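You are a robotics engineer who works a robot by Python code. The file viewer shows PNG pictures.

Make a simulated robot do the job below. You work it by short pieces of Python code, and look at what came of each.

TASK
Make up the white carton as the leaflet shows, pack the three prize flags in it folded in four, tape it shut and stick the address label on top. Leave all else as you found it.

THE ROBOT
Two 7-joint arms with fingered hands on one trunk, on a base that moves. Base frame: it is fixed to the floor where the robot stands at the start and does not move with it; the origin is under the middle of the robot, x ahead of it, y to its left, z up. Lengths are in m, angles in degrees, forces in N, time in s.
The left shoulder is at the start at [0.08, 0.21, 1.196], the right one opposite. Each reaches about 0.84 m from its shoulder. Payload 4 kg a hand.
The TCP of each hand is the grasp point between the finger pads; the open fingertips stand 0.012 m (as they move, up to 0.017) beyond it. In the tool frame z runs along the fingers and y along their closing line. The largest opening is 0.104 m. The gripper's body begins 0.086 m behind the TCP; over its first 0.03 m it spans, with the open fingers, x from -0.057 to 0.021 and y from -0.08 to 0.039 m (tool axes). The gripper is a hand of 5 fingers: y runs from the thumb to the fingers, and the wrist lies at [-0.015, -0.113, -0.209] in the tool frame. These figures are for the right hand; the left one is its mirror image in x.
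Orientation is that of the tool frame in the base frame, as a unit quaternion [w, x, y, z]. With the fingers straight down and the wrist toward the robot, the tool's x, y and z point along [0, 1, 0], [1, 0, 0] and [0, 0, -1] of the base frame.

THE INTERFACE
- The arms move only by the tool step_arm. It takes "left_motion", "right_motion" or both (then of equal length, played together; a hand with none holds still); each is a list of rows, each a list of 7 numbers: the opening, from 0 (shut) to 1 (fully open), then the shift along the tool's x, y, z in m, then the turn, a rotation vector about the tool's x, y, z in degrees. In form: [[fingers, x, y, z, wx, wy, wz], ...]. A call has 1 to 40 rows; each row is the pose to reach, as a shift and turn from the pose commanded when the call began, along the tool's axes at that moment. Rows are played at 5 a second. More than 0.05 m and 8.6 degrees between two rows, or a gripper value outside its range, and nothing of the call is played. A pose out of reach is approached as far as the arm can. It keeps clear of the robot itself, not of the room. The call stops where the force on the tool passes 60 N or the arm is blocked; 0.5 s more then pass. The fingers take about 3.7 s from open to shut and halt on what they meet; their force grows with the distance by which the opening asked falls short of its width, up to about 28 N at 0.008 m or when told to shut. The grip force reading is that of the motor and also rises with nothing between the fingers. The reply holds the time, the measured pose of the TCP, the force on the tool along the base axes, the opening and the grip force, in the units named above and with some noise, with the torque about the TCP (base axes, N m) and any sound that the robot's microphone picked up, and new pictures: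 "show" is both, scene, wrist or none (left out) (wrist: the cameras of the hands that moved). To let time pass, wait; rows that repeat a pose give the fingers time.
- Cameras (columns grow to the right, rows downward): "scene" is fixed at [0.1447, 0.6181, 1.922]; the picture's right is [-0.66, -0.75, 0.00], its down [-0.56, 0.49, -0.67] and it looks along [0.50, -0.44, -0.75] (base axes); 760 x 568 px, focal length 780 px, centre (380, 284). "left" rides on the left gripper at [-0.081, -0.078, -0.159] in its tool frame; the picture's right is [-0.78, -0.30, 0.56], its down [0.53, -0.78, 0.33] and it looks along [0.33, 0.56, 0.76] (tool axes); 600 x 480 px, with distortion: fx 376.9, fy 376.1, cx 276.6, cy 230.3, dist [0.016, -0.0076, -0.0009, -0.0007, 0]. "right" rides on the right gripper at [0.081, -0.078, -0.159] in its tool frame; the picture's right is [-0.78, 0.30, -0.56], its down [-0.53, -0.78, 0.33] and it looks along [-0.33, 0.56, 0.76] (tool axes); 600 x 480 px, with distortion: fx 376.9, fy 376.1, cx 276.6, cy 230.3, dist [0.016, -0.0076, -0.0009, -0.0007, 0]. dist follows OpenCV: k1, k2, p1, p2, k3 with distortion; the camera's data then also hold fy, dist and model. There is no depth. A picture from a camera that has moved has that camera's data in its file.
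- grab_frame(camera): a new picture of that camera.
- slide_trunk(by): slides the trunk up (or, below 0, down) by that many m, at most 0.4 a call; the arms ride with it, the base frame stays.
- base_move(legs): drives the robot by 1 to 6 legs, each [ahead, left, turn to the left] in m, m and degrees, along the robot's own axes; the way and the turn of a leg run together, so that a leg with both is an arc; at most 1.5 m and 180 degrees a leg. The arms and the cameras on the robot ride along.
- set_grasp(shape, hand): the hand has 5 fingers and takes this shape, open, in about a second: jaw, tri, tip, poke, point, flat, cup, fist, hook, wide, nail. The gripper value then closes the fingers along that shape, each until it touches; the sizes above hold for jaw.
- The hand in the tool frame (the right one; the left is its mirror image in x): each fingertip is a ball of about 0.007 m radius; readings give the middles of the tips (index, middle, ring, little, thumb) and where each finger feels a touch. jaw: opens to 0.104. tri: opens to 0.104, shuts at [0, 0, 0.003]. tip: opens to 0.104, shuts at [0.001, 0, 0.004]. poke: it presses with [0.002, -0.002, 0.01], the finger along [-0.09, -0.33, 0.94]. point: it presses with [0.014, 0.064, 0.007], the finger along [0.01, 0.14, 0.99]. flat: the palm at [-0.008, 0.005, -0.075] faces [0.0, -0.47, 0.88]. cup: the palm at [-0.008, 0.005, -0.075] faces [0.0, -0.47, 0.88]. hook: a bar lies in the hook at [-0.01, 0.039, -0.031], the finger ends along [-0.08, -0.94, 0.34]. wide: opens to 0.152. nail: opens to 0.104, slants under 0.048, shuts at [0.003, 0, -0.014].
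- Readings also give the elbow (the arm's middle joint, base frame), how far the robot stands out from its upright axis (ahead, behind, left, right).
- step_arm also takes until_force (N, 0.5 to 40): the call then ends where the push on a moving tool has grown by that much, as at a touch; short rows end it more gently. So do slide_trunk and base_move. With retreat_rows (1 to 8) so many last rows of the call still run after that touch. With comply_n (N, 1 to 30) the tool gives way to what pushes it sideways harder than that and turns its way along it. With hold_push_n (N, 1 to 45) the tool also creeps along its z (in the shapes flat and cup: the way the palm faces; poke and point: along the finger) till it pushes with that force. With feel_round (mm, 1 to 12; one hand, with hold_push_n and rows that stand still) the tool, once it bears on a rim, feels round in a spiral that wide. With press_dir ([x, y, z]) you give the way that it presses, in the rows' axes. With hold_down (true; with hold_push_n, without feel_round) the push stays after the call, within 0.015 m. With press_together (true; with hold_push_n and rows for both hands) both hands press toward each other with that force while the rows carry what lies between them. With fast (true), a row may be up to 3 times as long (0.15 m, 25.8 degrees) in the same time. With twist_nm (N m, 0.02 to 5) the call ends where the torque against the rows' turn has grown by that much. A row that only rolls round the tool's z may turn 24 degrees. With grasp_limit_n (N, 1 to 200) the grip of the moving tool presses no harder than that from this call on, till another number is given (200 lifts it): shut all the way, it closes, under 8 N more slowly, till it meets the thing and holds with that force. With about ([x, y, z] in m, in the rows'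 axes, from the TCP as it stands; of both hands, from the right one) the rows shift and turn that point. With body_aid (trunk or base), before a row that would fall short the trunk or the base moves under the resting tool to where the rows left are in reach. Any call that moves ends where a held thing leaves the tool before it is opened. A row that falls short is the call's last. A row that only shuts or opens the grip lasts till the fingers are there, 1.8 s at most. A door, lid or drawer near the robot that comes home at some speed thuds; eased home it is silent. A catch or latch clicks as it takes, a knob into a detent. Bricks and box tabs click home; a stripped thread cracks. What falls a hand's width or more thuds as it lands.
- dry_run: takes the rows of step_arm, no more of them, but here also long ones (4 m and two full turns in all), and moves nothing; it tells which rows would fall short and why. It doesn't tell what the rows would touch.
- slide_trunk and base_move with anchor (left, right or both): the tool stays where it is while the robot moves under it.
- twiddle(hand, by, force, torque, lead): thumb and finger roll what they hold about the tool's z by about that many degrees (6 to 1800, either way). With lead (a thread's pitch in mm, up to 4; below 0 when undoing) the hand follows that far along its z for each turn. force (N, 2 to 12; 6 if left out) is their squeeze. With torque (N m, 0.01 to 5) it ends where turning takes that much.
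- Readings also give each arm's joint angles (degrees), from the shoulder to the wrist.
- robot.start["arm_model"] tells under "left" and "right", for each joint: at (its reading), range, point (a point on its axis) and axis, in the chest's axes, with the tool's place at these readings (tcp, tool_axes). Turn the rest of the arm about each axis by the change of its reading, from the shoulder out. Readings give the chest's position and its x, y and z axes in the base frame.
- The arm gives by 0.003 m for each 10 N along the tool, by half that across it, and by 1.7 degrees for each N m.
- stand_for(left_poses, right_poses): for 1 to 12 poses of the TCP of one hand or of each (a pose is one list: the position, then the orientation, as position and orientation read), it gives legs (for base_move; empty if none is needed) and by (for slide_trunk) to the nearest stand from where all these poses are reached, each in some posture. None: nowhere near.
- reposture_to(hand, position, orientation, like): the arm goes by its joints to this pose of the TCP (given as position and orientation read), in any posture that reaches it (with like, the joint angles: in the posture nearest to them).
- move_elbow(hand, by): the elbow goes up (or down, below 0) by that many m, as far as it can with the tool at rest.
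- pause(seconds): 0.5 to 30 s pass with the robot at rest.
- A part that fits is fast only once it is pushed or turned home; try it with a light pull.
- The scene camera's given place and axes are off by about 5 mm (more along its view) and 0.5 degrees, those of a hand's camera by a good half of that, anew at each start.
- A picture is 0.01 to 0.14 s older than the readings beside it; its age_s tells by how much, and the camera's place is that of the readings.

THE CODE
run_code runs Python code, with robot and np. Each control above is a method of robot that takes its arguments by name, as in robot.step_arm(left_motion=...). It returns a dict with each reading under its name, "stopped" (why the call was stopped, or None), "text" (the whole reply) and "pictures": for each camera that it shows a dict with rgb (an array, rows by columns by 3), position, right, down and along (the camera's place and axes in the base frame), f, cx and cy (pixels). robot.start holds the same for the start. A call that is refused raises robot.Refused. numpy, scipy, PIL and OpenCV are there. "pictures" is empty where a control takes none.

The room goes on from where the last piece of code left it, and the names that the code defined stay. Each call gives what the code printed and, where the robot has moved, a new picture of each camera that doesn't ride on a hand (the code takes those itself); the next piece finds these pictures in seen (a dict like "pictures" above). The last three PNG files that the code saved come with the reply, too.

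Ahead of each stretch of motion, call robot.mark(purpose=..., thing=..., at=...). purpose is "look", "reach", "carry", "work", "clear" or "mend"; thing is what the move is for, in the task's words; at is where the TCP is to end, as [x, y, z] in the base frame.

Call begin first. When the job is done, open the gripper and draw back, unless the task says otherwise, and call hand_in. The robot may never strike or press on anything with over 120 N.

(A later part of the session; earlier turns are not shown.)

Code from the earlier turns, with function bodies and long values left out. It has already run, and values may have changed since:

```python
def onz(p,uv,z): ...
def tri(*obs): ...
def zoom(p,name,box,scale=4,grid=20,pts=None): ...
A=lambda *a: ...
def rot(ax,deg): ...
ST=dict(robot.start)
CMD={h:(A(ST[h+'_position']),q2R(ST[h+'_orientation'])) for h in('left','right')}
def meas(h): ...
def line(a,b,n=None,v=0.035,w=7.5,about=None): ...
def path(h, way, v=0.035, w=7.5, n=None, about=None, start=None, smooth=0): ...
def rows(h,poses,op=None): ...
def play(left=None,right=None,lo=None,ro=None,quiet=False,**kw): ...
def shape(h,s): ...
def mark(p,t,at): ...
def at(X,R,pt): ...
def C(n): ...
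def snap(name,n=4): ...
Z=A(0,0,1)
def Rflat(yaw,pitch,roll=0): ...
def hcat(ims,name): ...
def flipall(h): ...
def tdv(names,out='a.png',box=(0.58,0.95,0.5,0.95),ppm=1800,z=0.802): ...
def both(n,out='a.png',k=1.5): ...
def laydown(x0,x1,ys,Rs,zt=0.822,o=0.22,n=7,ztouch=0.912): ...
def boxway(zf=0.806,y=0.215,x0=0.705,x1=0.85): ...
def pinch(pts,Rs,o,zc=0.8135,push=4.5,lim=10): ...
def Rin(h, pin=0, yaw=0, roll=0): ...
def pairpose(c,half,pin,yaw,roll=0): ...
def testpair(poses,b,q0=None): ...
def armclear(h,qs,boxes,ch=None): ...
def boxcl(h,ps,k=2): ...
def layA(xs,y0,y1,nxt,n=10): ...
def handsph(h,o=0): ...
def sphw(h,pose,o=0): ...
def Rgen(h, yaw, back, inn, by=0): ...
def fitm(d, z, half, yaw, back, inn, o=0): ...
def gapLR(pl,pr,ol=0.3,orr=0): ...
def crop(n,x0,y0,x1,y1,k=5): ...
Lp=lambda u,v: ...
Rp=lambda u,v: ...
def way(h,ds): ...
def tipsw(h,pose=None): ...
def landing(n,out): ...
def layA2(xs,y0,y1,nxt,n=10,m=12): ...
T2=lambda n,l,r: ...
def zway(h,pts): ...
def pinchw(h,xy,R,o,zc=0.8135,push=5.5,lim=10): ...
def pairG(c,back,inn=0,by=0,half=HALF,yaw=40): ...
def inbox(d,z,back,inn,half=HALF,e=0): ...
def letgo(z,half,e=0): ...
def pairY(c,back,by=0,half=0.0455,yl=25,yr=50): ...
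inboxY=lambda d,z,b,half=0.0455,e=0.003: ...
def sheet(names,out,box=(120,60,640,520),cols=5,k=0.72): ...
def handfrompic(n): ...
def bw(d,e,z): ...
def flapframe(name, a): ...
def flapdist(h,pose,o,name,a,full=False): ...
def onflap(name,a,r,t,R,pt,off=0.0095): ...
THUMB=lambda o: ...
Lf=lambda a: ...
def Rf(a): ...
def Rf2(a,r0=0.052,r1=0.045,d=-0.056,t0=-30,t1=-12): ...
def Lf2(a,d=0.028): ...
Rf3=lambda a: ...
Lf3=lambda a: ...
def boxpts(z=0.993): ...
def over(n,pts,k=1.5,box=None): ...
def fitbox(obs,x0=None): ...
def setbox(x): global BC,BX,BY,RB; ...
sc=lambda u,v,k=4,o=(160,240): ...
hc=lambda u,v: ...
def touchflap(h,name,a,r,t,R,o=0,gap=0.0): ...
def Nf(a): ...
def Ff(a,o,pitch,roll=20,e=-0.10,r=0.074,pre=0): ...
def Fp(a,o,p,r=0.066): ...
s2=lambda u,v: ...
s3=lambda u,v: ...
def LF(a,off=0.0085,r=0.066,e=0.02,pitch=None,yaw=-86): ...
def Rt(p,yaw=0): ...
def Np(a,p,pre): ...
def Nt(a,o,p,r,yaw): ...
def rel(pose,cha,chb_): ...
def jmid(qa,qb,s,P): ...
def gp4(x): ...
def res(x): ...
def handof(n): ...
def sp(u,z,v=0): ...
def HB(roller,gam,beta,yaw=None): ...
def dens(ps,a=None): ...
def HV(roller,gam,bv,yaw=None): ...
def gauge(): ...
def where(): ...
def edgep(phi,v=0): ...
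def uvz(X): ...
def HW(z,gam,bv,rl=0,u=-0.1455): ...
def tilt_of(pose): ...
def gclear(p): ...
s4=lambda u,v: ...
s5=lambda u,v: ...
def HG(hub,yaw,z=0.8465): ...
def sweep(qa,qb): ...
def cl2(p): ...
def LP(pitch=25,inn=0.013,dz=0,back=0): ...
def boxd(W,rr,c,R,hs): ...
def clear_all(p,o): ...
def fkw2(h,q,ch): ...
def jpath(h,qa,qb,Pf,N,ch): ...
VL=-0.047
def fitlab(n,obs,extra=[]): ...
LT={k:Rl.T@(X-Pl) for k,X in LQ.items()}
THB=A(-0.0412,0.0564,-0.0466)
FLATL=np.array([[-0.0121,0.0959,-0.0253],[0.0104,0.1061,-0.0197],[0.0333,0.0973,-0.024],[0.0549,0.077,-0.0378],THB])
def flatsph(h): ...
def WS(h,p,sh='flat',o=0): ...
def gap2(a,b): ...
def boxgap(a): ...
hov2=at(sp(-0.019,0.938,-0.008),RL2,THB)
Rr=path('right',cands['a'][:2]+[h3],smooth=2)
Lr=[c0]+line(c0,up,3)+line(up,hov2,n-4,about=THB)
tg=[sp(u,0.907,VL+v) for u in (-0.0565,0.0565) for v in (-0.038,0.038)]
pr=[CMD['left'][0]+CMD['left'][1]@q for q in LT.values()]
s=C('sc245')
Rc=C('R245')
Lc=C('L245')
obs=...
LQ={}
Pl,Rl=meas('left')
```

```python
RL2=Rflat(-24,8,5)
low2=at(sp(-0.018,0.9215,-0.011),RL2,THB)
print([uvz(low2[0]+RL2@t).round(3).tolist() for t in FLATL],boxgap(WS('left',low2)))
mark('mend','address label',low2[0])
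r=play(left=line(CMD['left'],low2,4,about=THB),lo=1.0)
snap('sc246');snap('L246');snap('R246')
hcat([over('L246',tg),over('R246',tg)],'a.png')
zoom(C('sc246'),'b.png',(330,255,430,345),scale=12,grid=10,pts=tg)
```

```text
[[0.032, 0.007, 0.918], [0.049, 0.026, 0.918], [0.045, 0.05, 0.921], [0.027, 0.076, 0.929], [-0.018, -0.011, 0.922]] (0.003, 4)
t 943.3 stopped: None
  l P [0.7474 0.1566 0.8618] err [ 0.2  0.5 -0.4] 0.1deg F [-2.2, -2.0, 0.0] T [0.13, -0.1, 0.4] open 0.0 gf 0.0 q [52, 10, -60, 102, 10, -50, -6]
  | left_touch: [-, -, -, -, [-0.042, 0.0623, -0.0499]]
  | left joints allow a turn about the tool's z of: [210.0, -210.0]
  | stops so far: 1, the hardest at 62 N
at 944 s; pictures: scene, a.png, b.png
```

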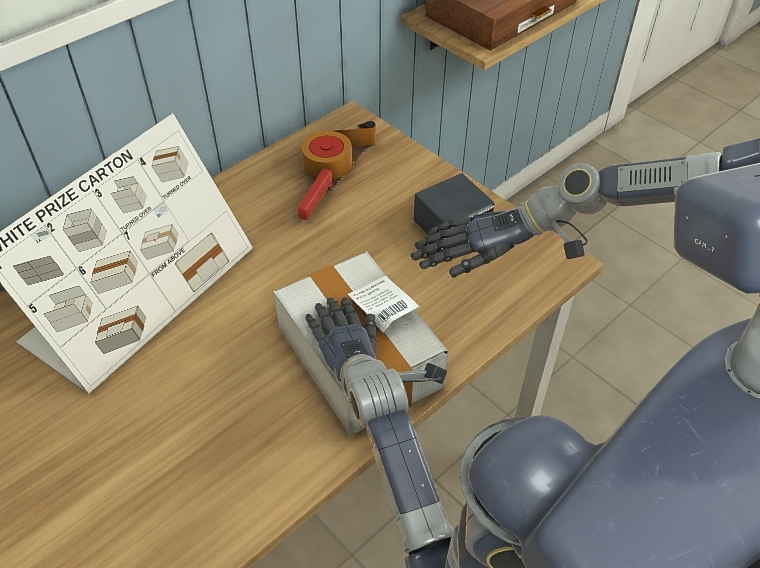

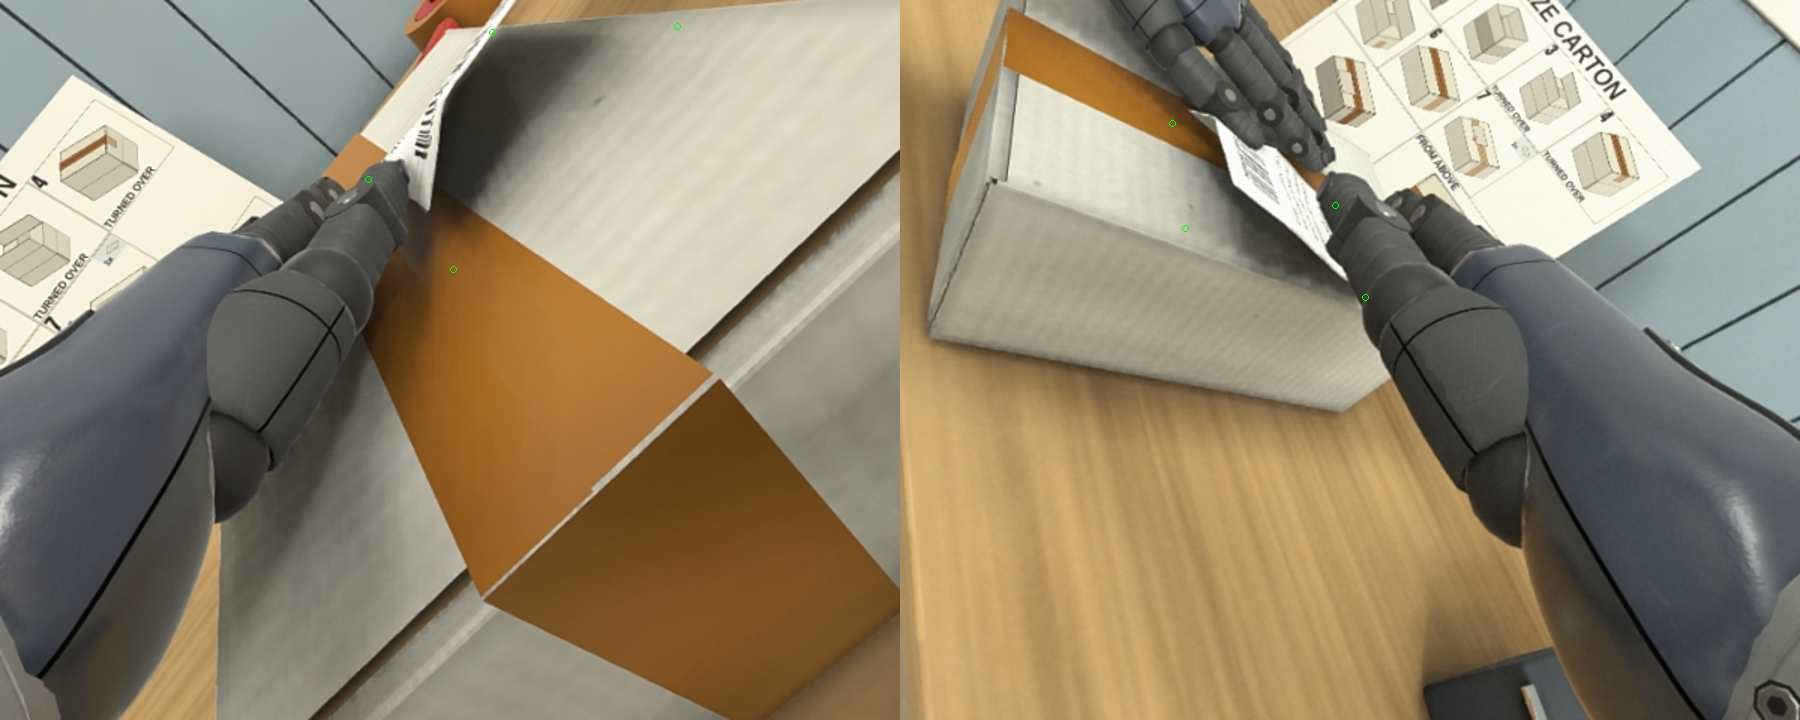

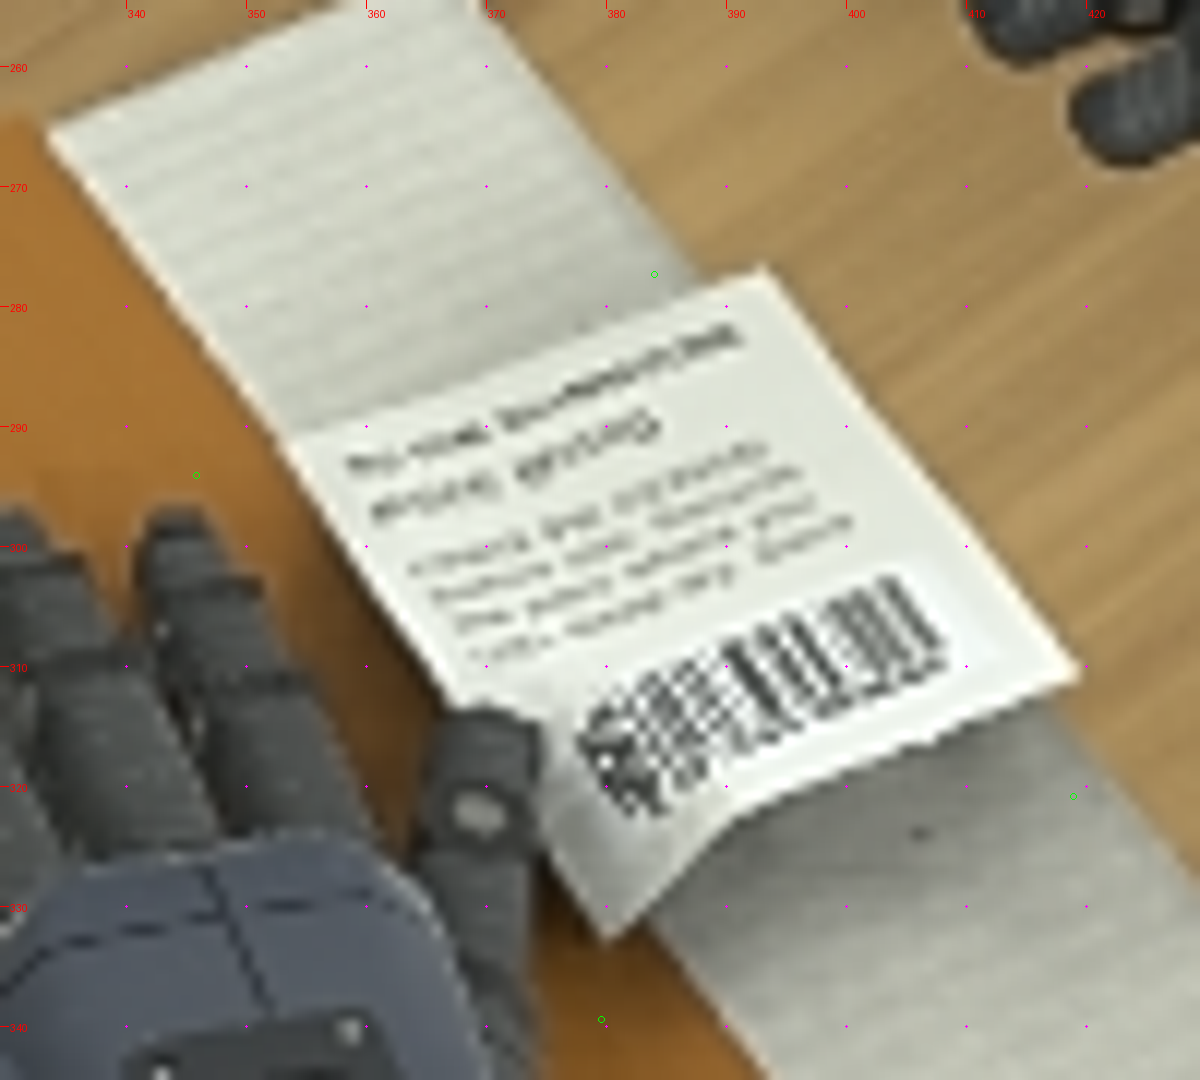

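```python
s=C('sc246');Rc=C('R246');Lc=C('L246')
print('fl',uvz(onz(s,(352.3,291),0.908)),'fr',uvz(onz(s,(393.2,276.3),0.909)),uvz(onz(s,(393.2,276.3),0.915)))
obs={'nr':[(s,(419.7,310.7)),(Rc,(221.5,122.5))],'nl':[(s,(380,333)),(Rc,(194,73.5)),(Lc,(286,140))],'nm':[(s,(391,322.5)),(Rc,(208,77)),(Lc,(297,64))]}
for k,o in obs.items():
    X,e=tri(*o);LQ[k]=X;print(k,uvz(X),e)
zoom(Rc,'b.png',(170,40,340,210),scale=7,grid=10)
zoom(Lc,'c.png',(220,0,370,170),scale=7,grid=10)
```

```text
fl [ 0.0564 -0.0215  0.908 ] fr [ 0.0489 -0.0991  0.909 ] [ 0.0444 -0.0962  0.915 ]
nr [-0.0542 -0.0851  0.9363] [0.0034, 0.0034]
nl [-0.0534 -0.0135  0.9204] [0.0024, 0.0002, 0.0024]
nm [-0.0531 -0.0346  0.9349] [0.003, 0.0006, 0.0028]
at 944 s; pictures: b.png, c.png
```

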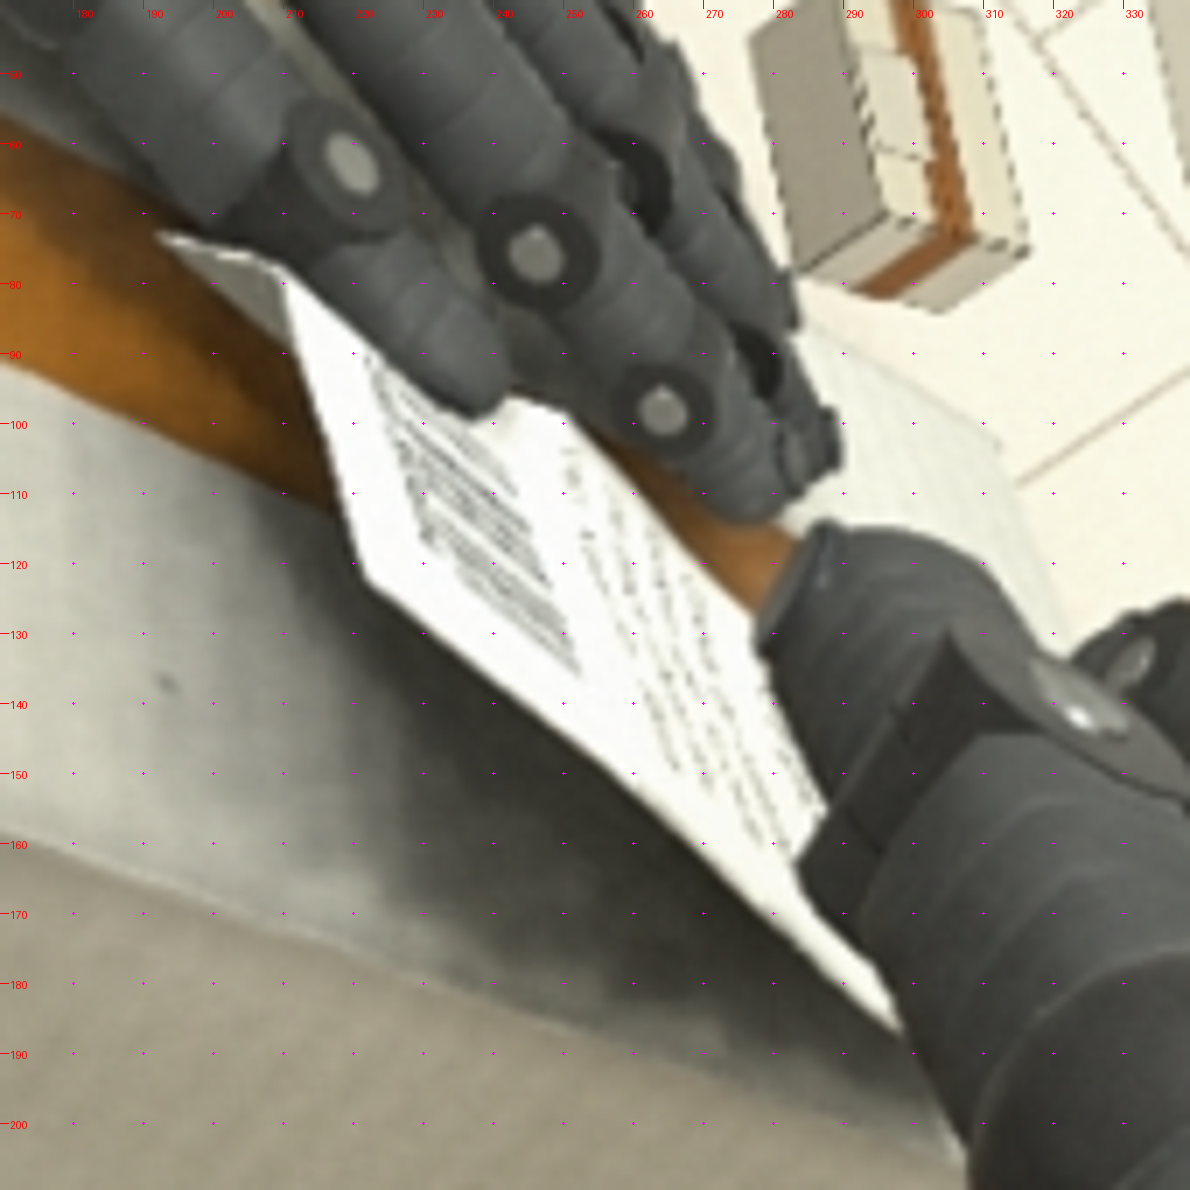

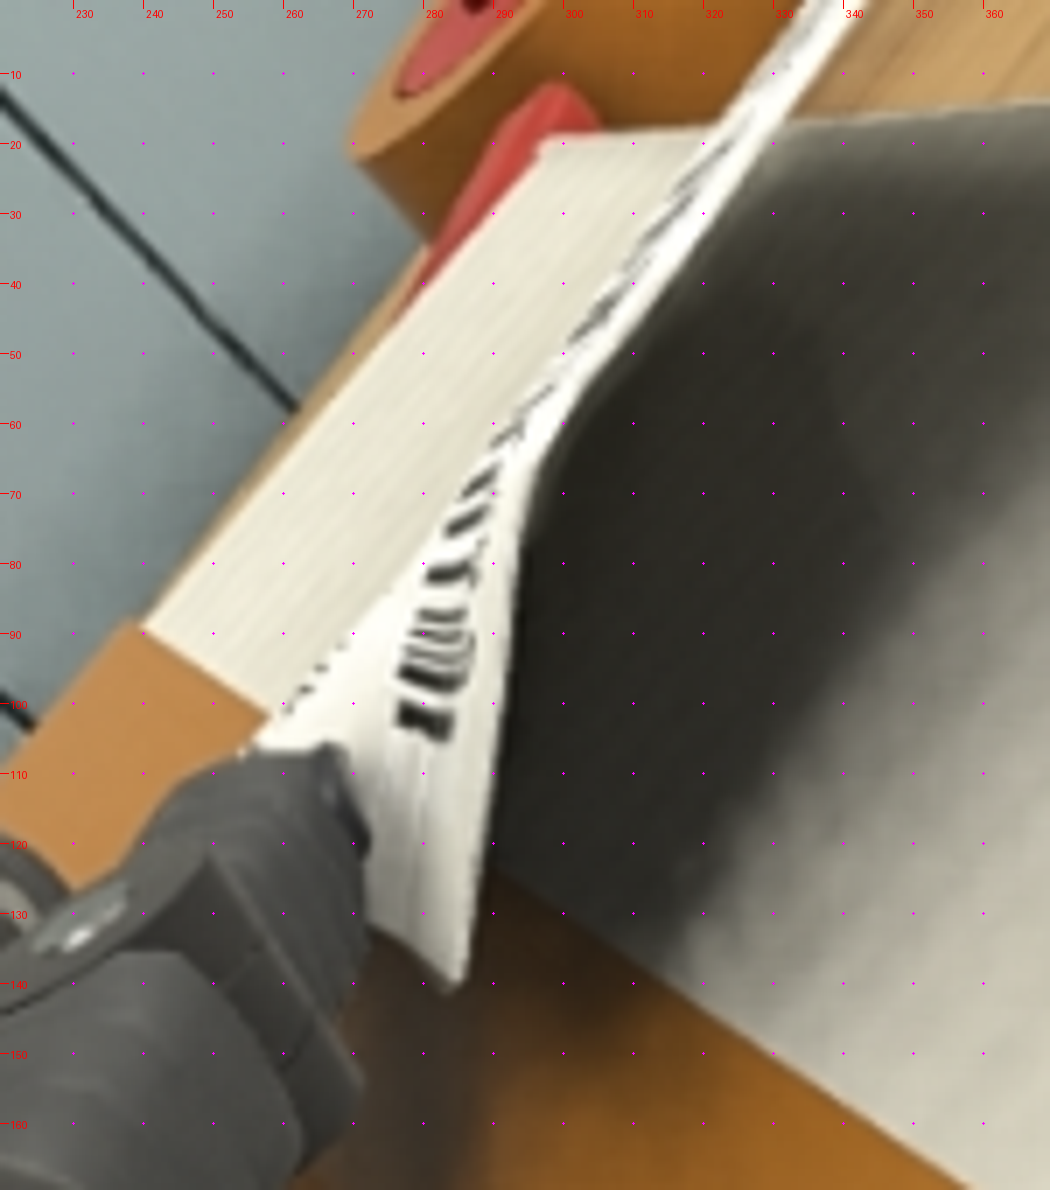

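```python
RL2=Rflat(-17.5,8,5)
low2=at(sp(-0.018,0.9215,-0.0075),RL2,THB)
c0=CMD['left']
m1=(c0[0]+Z*0.016,c0[1]);m2=(low2[0]+Z*0.016,RL2)
Lr=line(c0,m1,2)+line(m1,m2,2,about=THB)+line(m2,low2,3)
mark('mend','address label',low2[0])
r=play(left=Lr,lo=1.0)
snap('sc247');snap('L247');snap('R247')
s=C('sc247');Rc=C('R247');Lc=C('L247')
hcat([over('L247',tg),over('R247',tg)],'a.png')
zoom(C('sc247'),'b.png',(330,255,430,345),scale=12,grid=10,pts=tg)
```

```text
t 945.5 stopped: None
  l P [0.7419 0.1585 0.8629] err [0.5 1.  0.7] 0.3deg F [-1.0, -1.9, -1.3] T [0.05, -0.25, 0.4] open 0.0 gf 0.0 q [48, 7, -59, 104, -1, -51, 2]
  | left_touch: [-, -, -, -, [-0.0413, 0.0624, -0.0508]]
  | left joints allow a turn about the tool's z of: [220.0, -200.0]
  | stops so far: 1, the hardest at 62 N
at 946 s; pictures: scene, a.png, b.png
```

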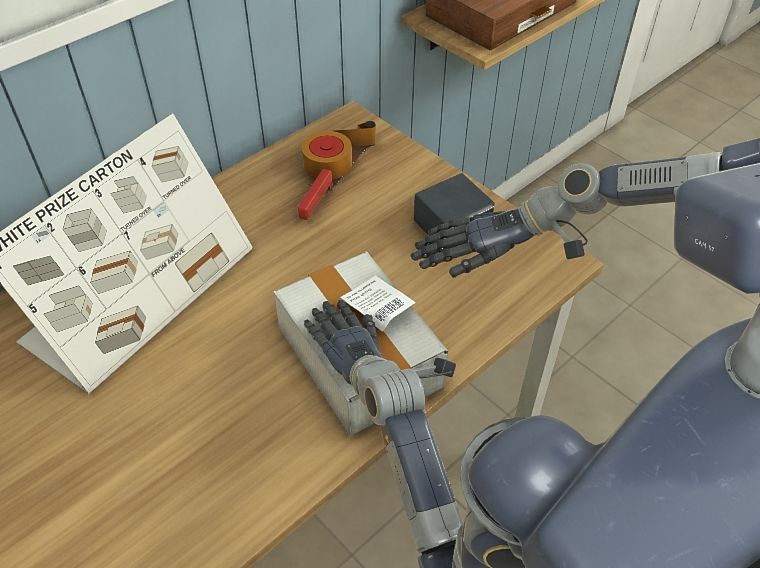

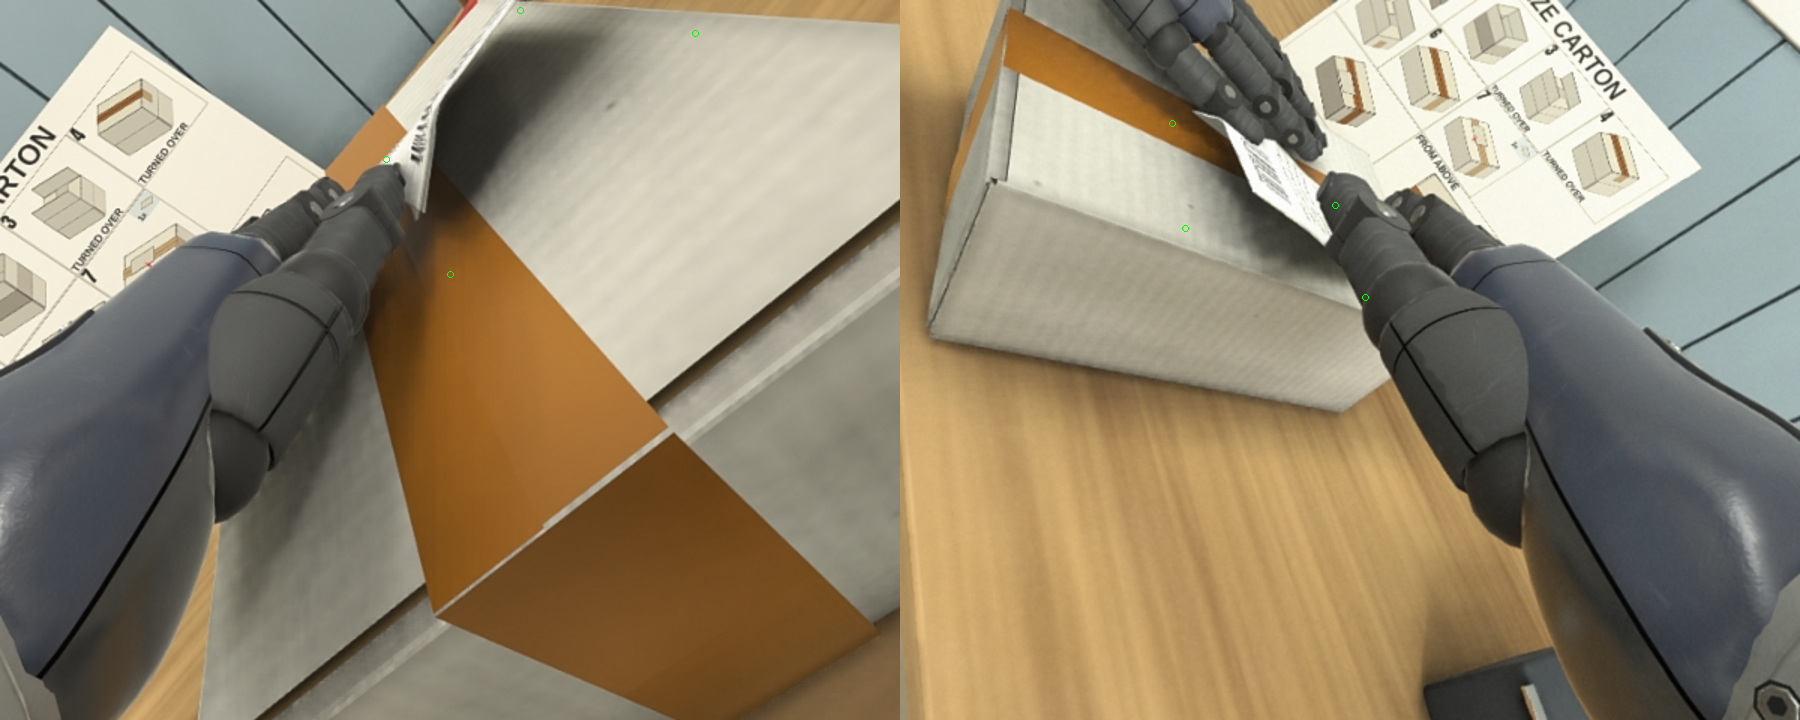

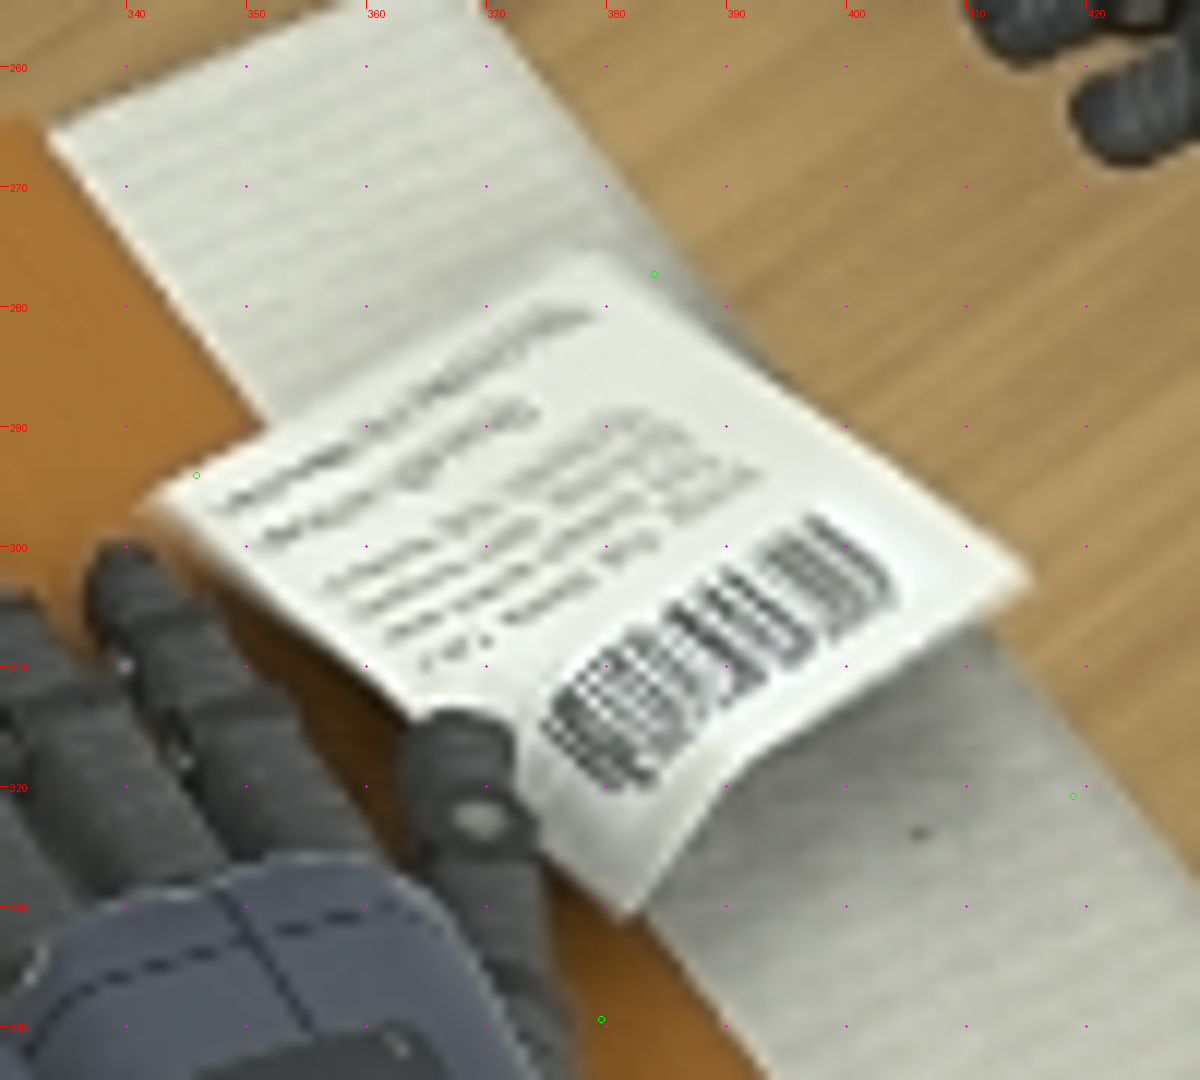

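```python
snap('sc248');snap('L248');snap('R248')
s=C('sc248');Rc=C('R248');Lc=C('L248')
zoom(s,'a.png',(330,255,430,345),scale=12,grid=10,pts=tg)
zoom(Rc,'b.png',(170,40,340,210),scale=7,grid=10)
zoom(Lc,'c.png',(220,0,370,170),scale=7,grid=10)
```

```text
at 946 s; pictures: a.png, b.png, c.png
```

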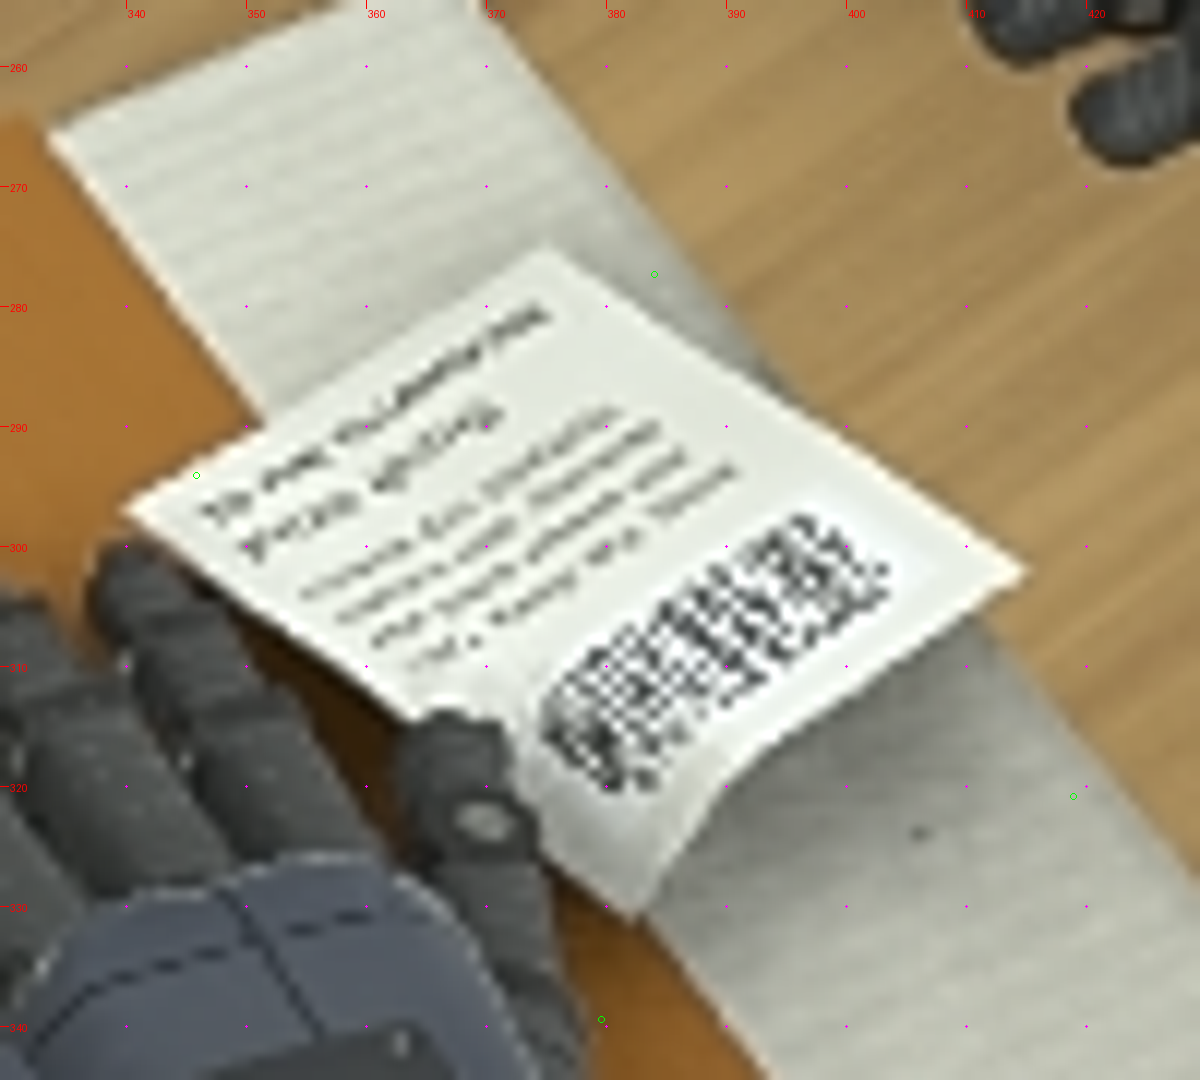

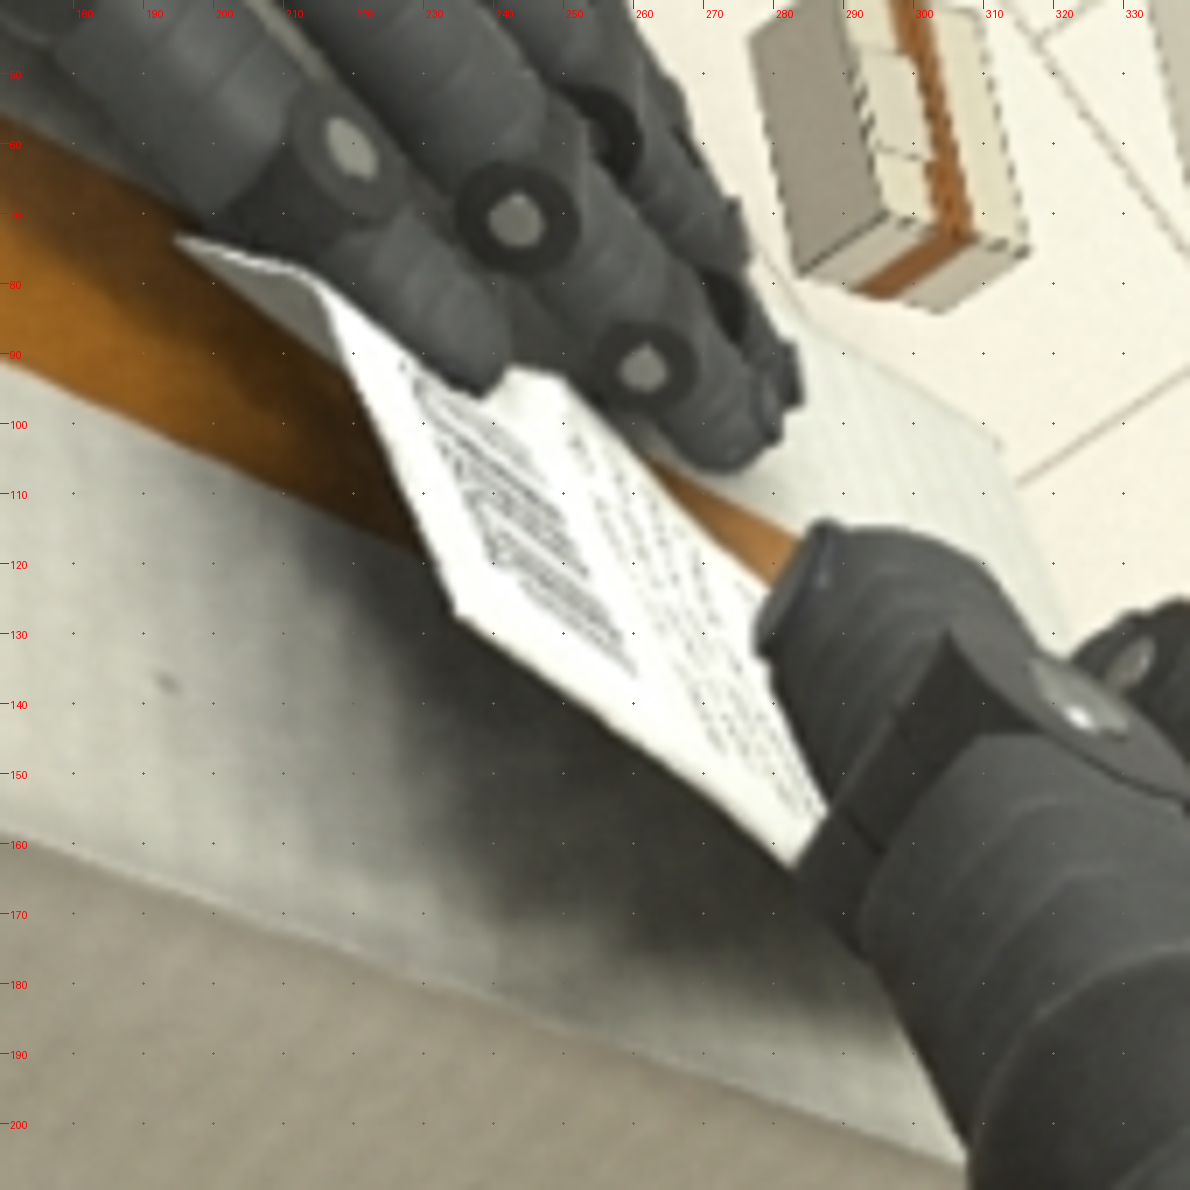

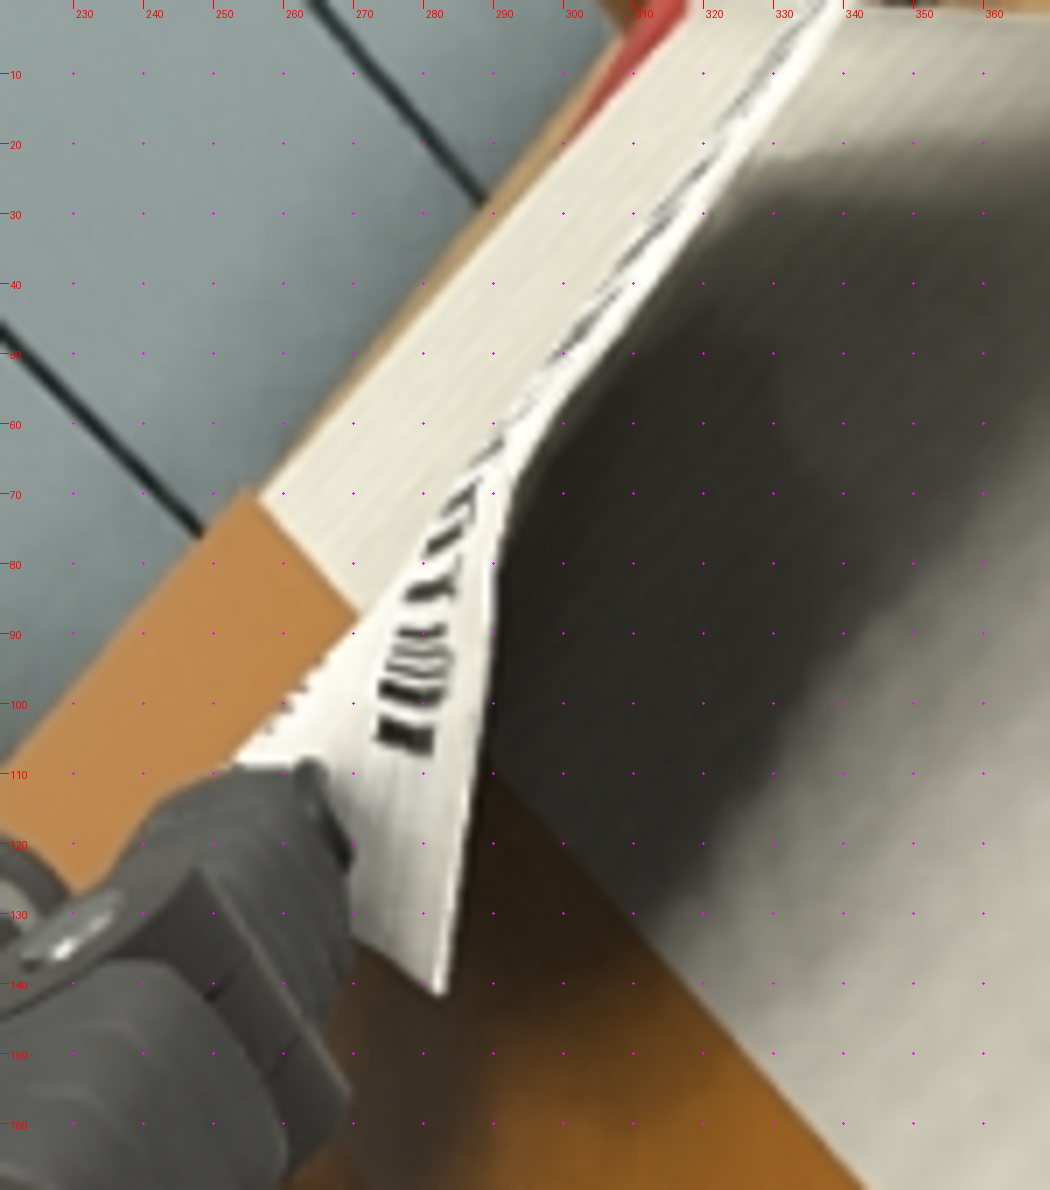

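```python
a=uvz(onz(s,(339.3,297),0.908));b=uvz(onz(s,(374.8,274.7),0.909));print(a,b,np.degrees(np.arctan2(b[0]-a[0],a[1]-b[1])))
obs={'nr':[(s,(415.5,302)),(Rc,(234.5,127.5))],'nl':[(s,(382.5,331.5)),(Rc,(194.5,73.7)),(Lc,(282.5,141.5))]}
for k,o in obs.items():
    X,e=tri(*o);LQ[k]=X;print(k,uvz(X),e)
print(ST['right_fingertips'],ST['left_fingertips'])
FLATR=np.array(ST['right_fingertips']);MIDR=FLATR[1]
for yaw in (60,66,72):
    R3=Rflat(yaw,10);p3=at(sp(0.022,0.914,-0.055),R3,MIDR);pre3=(p3[0]+Z*0.035,R3)
    print(yaw,[uvz(p3[0]+R3@t).round(3).tolist() for t in FLATR],gap2(WS('left',CMD['left']),WS('right',p3)),boxgap(WS('right',p3)))
    W=WS('right',p3);print('  disp',boxd(W[0],W[1],A(0.912,-0.2545,0.836),rot(Z,-7.5),A(0.054,0.058,0.036)).min())
    rr=robot.dry_run(right_motion=rows('right',path('right',[pre3,(p3[0]-Z*0.012,R3)],v=0.02)));print(rr['text'].split('\n')[0][:200])
```

```text
[0.0559 0.0042 0.908 ] [ 0.0685 -0.0734  0.909 ] 9.222692574219952
nr [-0.0422 -0.0861  0.9397] [0.0005, 0.0005]
nl [-0.0543 -0.0156  0.9222] [0.0006, 0.0005, 0.0008]
[[0.0122, 0.0958, -0.0239], [-0.0105, 0.1051, -0.0194], [-0.0332, 0.0977, -0.0245], [-0.055, 0.0759, -0.0366], [0.0395, 0.0555, -0.0466]] [[-0.0131, 0.0982, -0.0273], [0.0098, 0.1061, -0.0198], [0.0331, 0.0982, -0.0236], [0.0549, 0.077, -0.0378], [-0.0415, 0.0558, -0.0473]]
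60 [[-0.003, -0.057, 0.915], [0.022, -0.055, 0.914], [0.04, -0.071, 0.917], [0.053, -0.101, 0.921], [-0.044, -0.091, 0.924]] 0.039 (-0.0, 9)
  disp 0.16258494654230718
every row is in reach
66 [[-0.002, -0.06, 0.915], [0.022, -0.055, 0.914], [0.042, -0.069, 0.917], [0.058, -0.098, 0.921], [-0.04, -0.097, 0.924]] 0.041 (-0.0, 9)
  disp 0.15004972085686336
every row is in reach
72 [[-0.002, -0.062, 0.915], [0.022, -0.055, 0.914], [0.043, -0.066, 0.917], [0.062, -0.094, 0.921], [-0.035, -0.104, 0.924]] 0.044 (-0.0, 9)
  disp 0.13525468375466967
every row is in reach
at 946 s; pictures: scene
```

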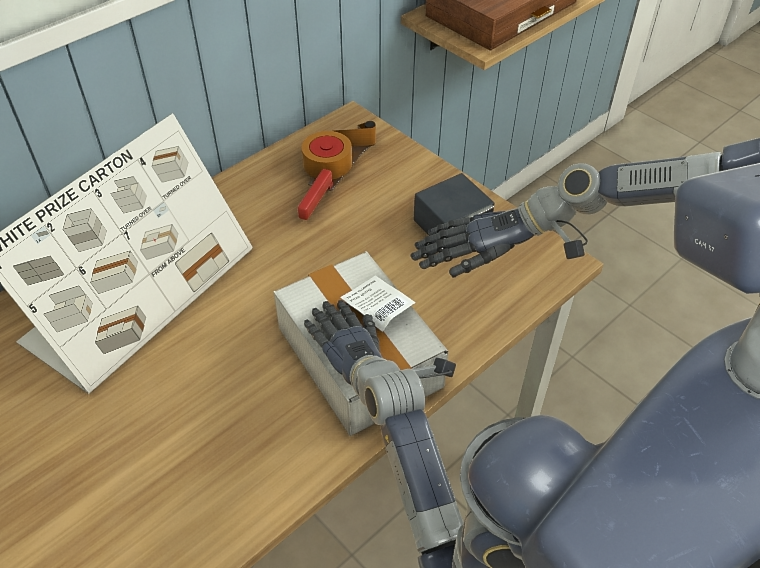

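```python
RL2=Rflat(-25.5,8,5)
low2=at(sp(-0.0185,0.9215,-0.0085),RL2,THB)
R3=Rflat(70,10);p3=at(sp(0.024,0.914,-0.055),R3,MIDR);pre3=(p3[0]+Z*0.038,R3)
Rr=path('right',[pre3],n=5)
Lr=[CMD['left']]+line(CMD['left'],low2,4,about=THB)
mark('mend','address label',pre3[0])
r=play(Lr,Rr,lo=1.0,ro=1.0)
snap('sc249');snap('L249');snap('R249')
snap('sc249');snap('L249');snap('R249')
s=C('sc249');Rc=C('R249');Lc=C('L249')
hcat([over('L249',tg),over('R249',tg)],'a.png')
zoom(s,'b.png',(330,255,430,345),scale=12,grid=10,pts=tg)
```

```text
t 947.5 stopped: None
  l P [0.7486 0.1595 0.8629] err [-0.1  0.5  0.7] 0.1deg F [-1.7, -2.0, 0.6] T [0.21, -0.17, 0.36] open 0.0 gf 0.0 q [53, 10, -60, 102, 13, -50, -10]
  r P [ 0.7519 -0.0371  0.9008] err [-0.8  0.1 -0.2] 0.3deg F [0.0, -0.2, 0.3] T [-0.21, 0.17, -0.02] open 0.0 gf 0.1 q [30, 76, -99, 59, 138, -48, -78]
  | left_touch: [-, -, -, -, [-0.0356, 0.0636, -0.0502]]
  | left joints allow a turn about the tool's z of: [210.0, -210.0]
  | right joints allow a turn about the tool's z of: [60.0, -60.0]
  | stops so far: 1, the hardest at 62 N
at 948 s; pictures: scene, a.png, b.png
```

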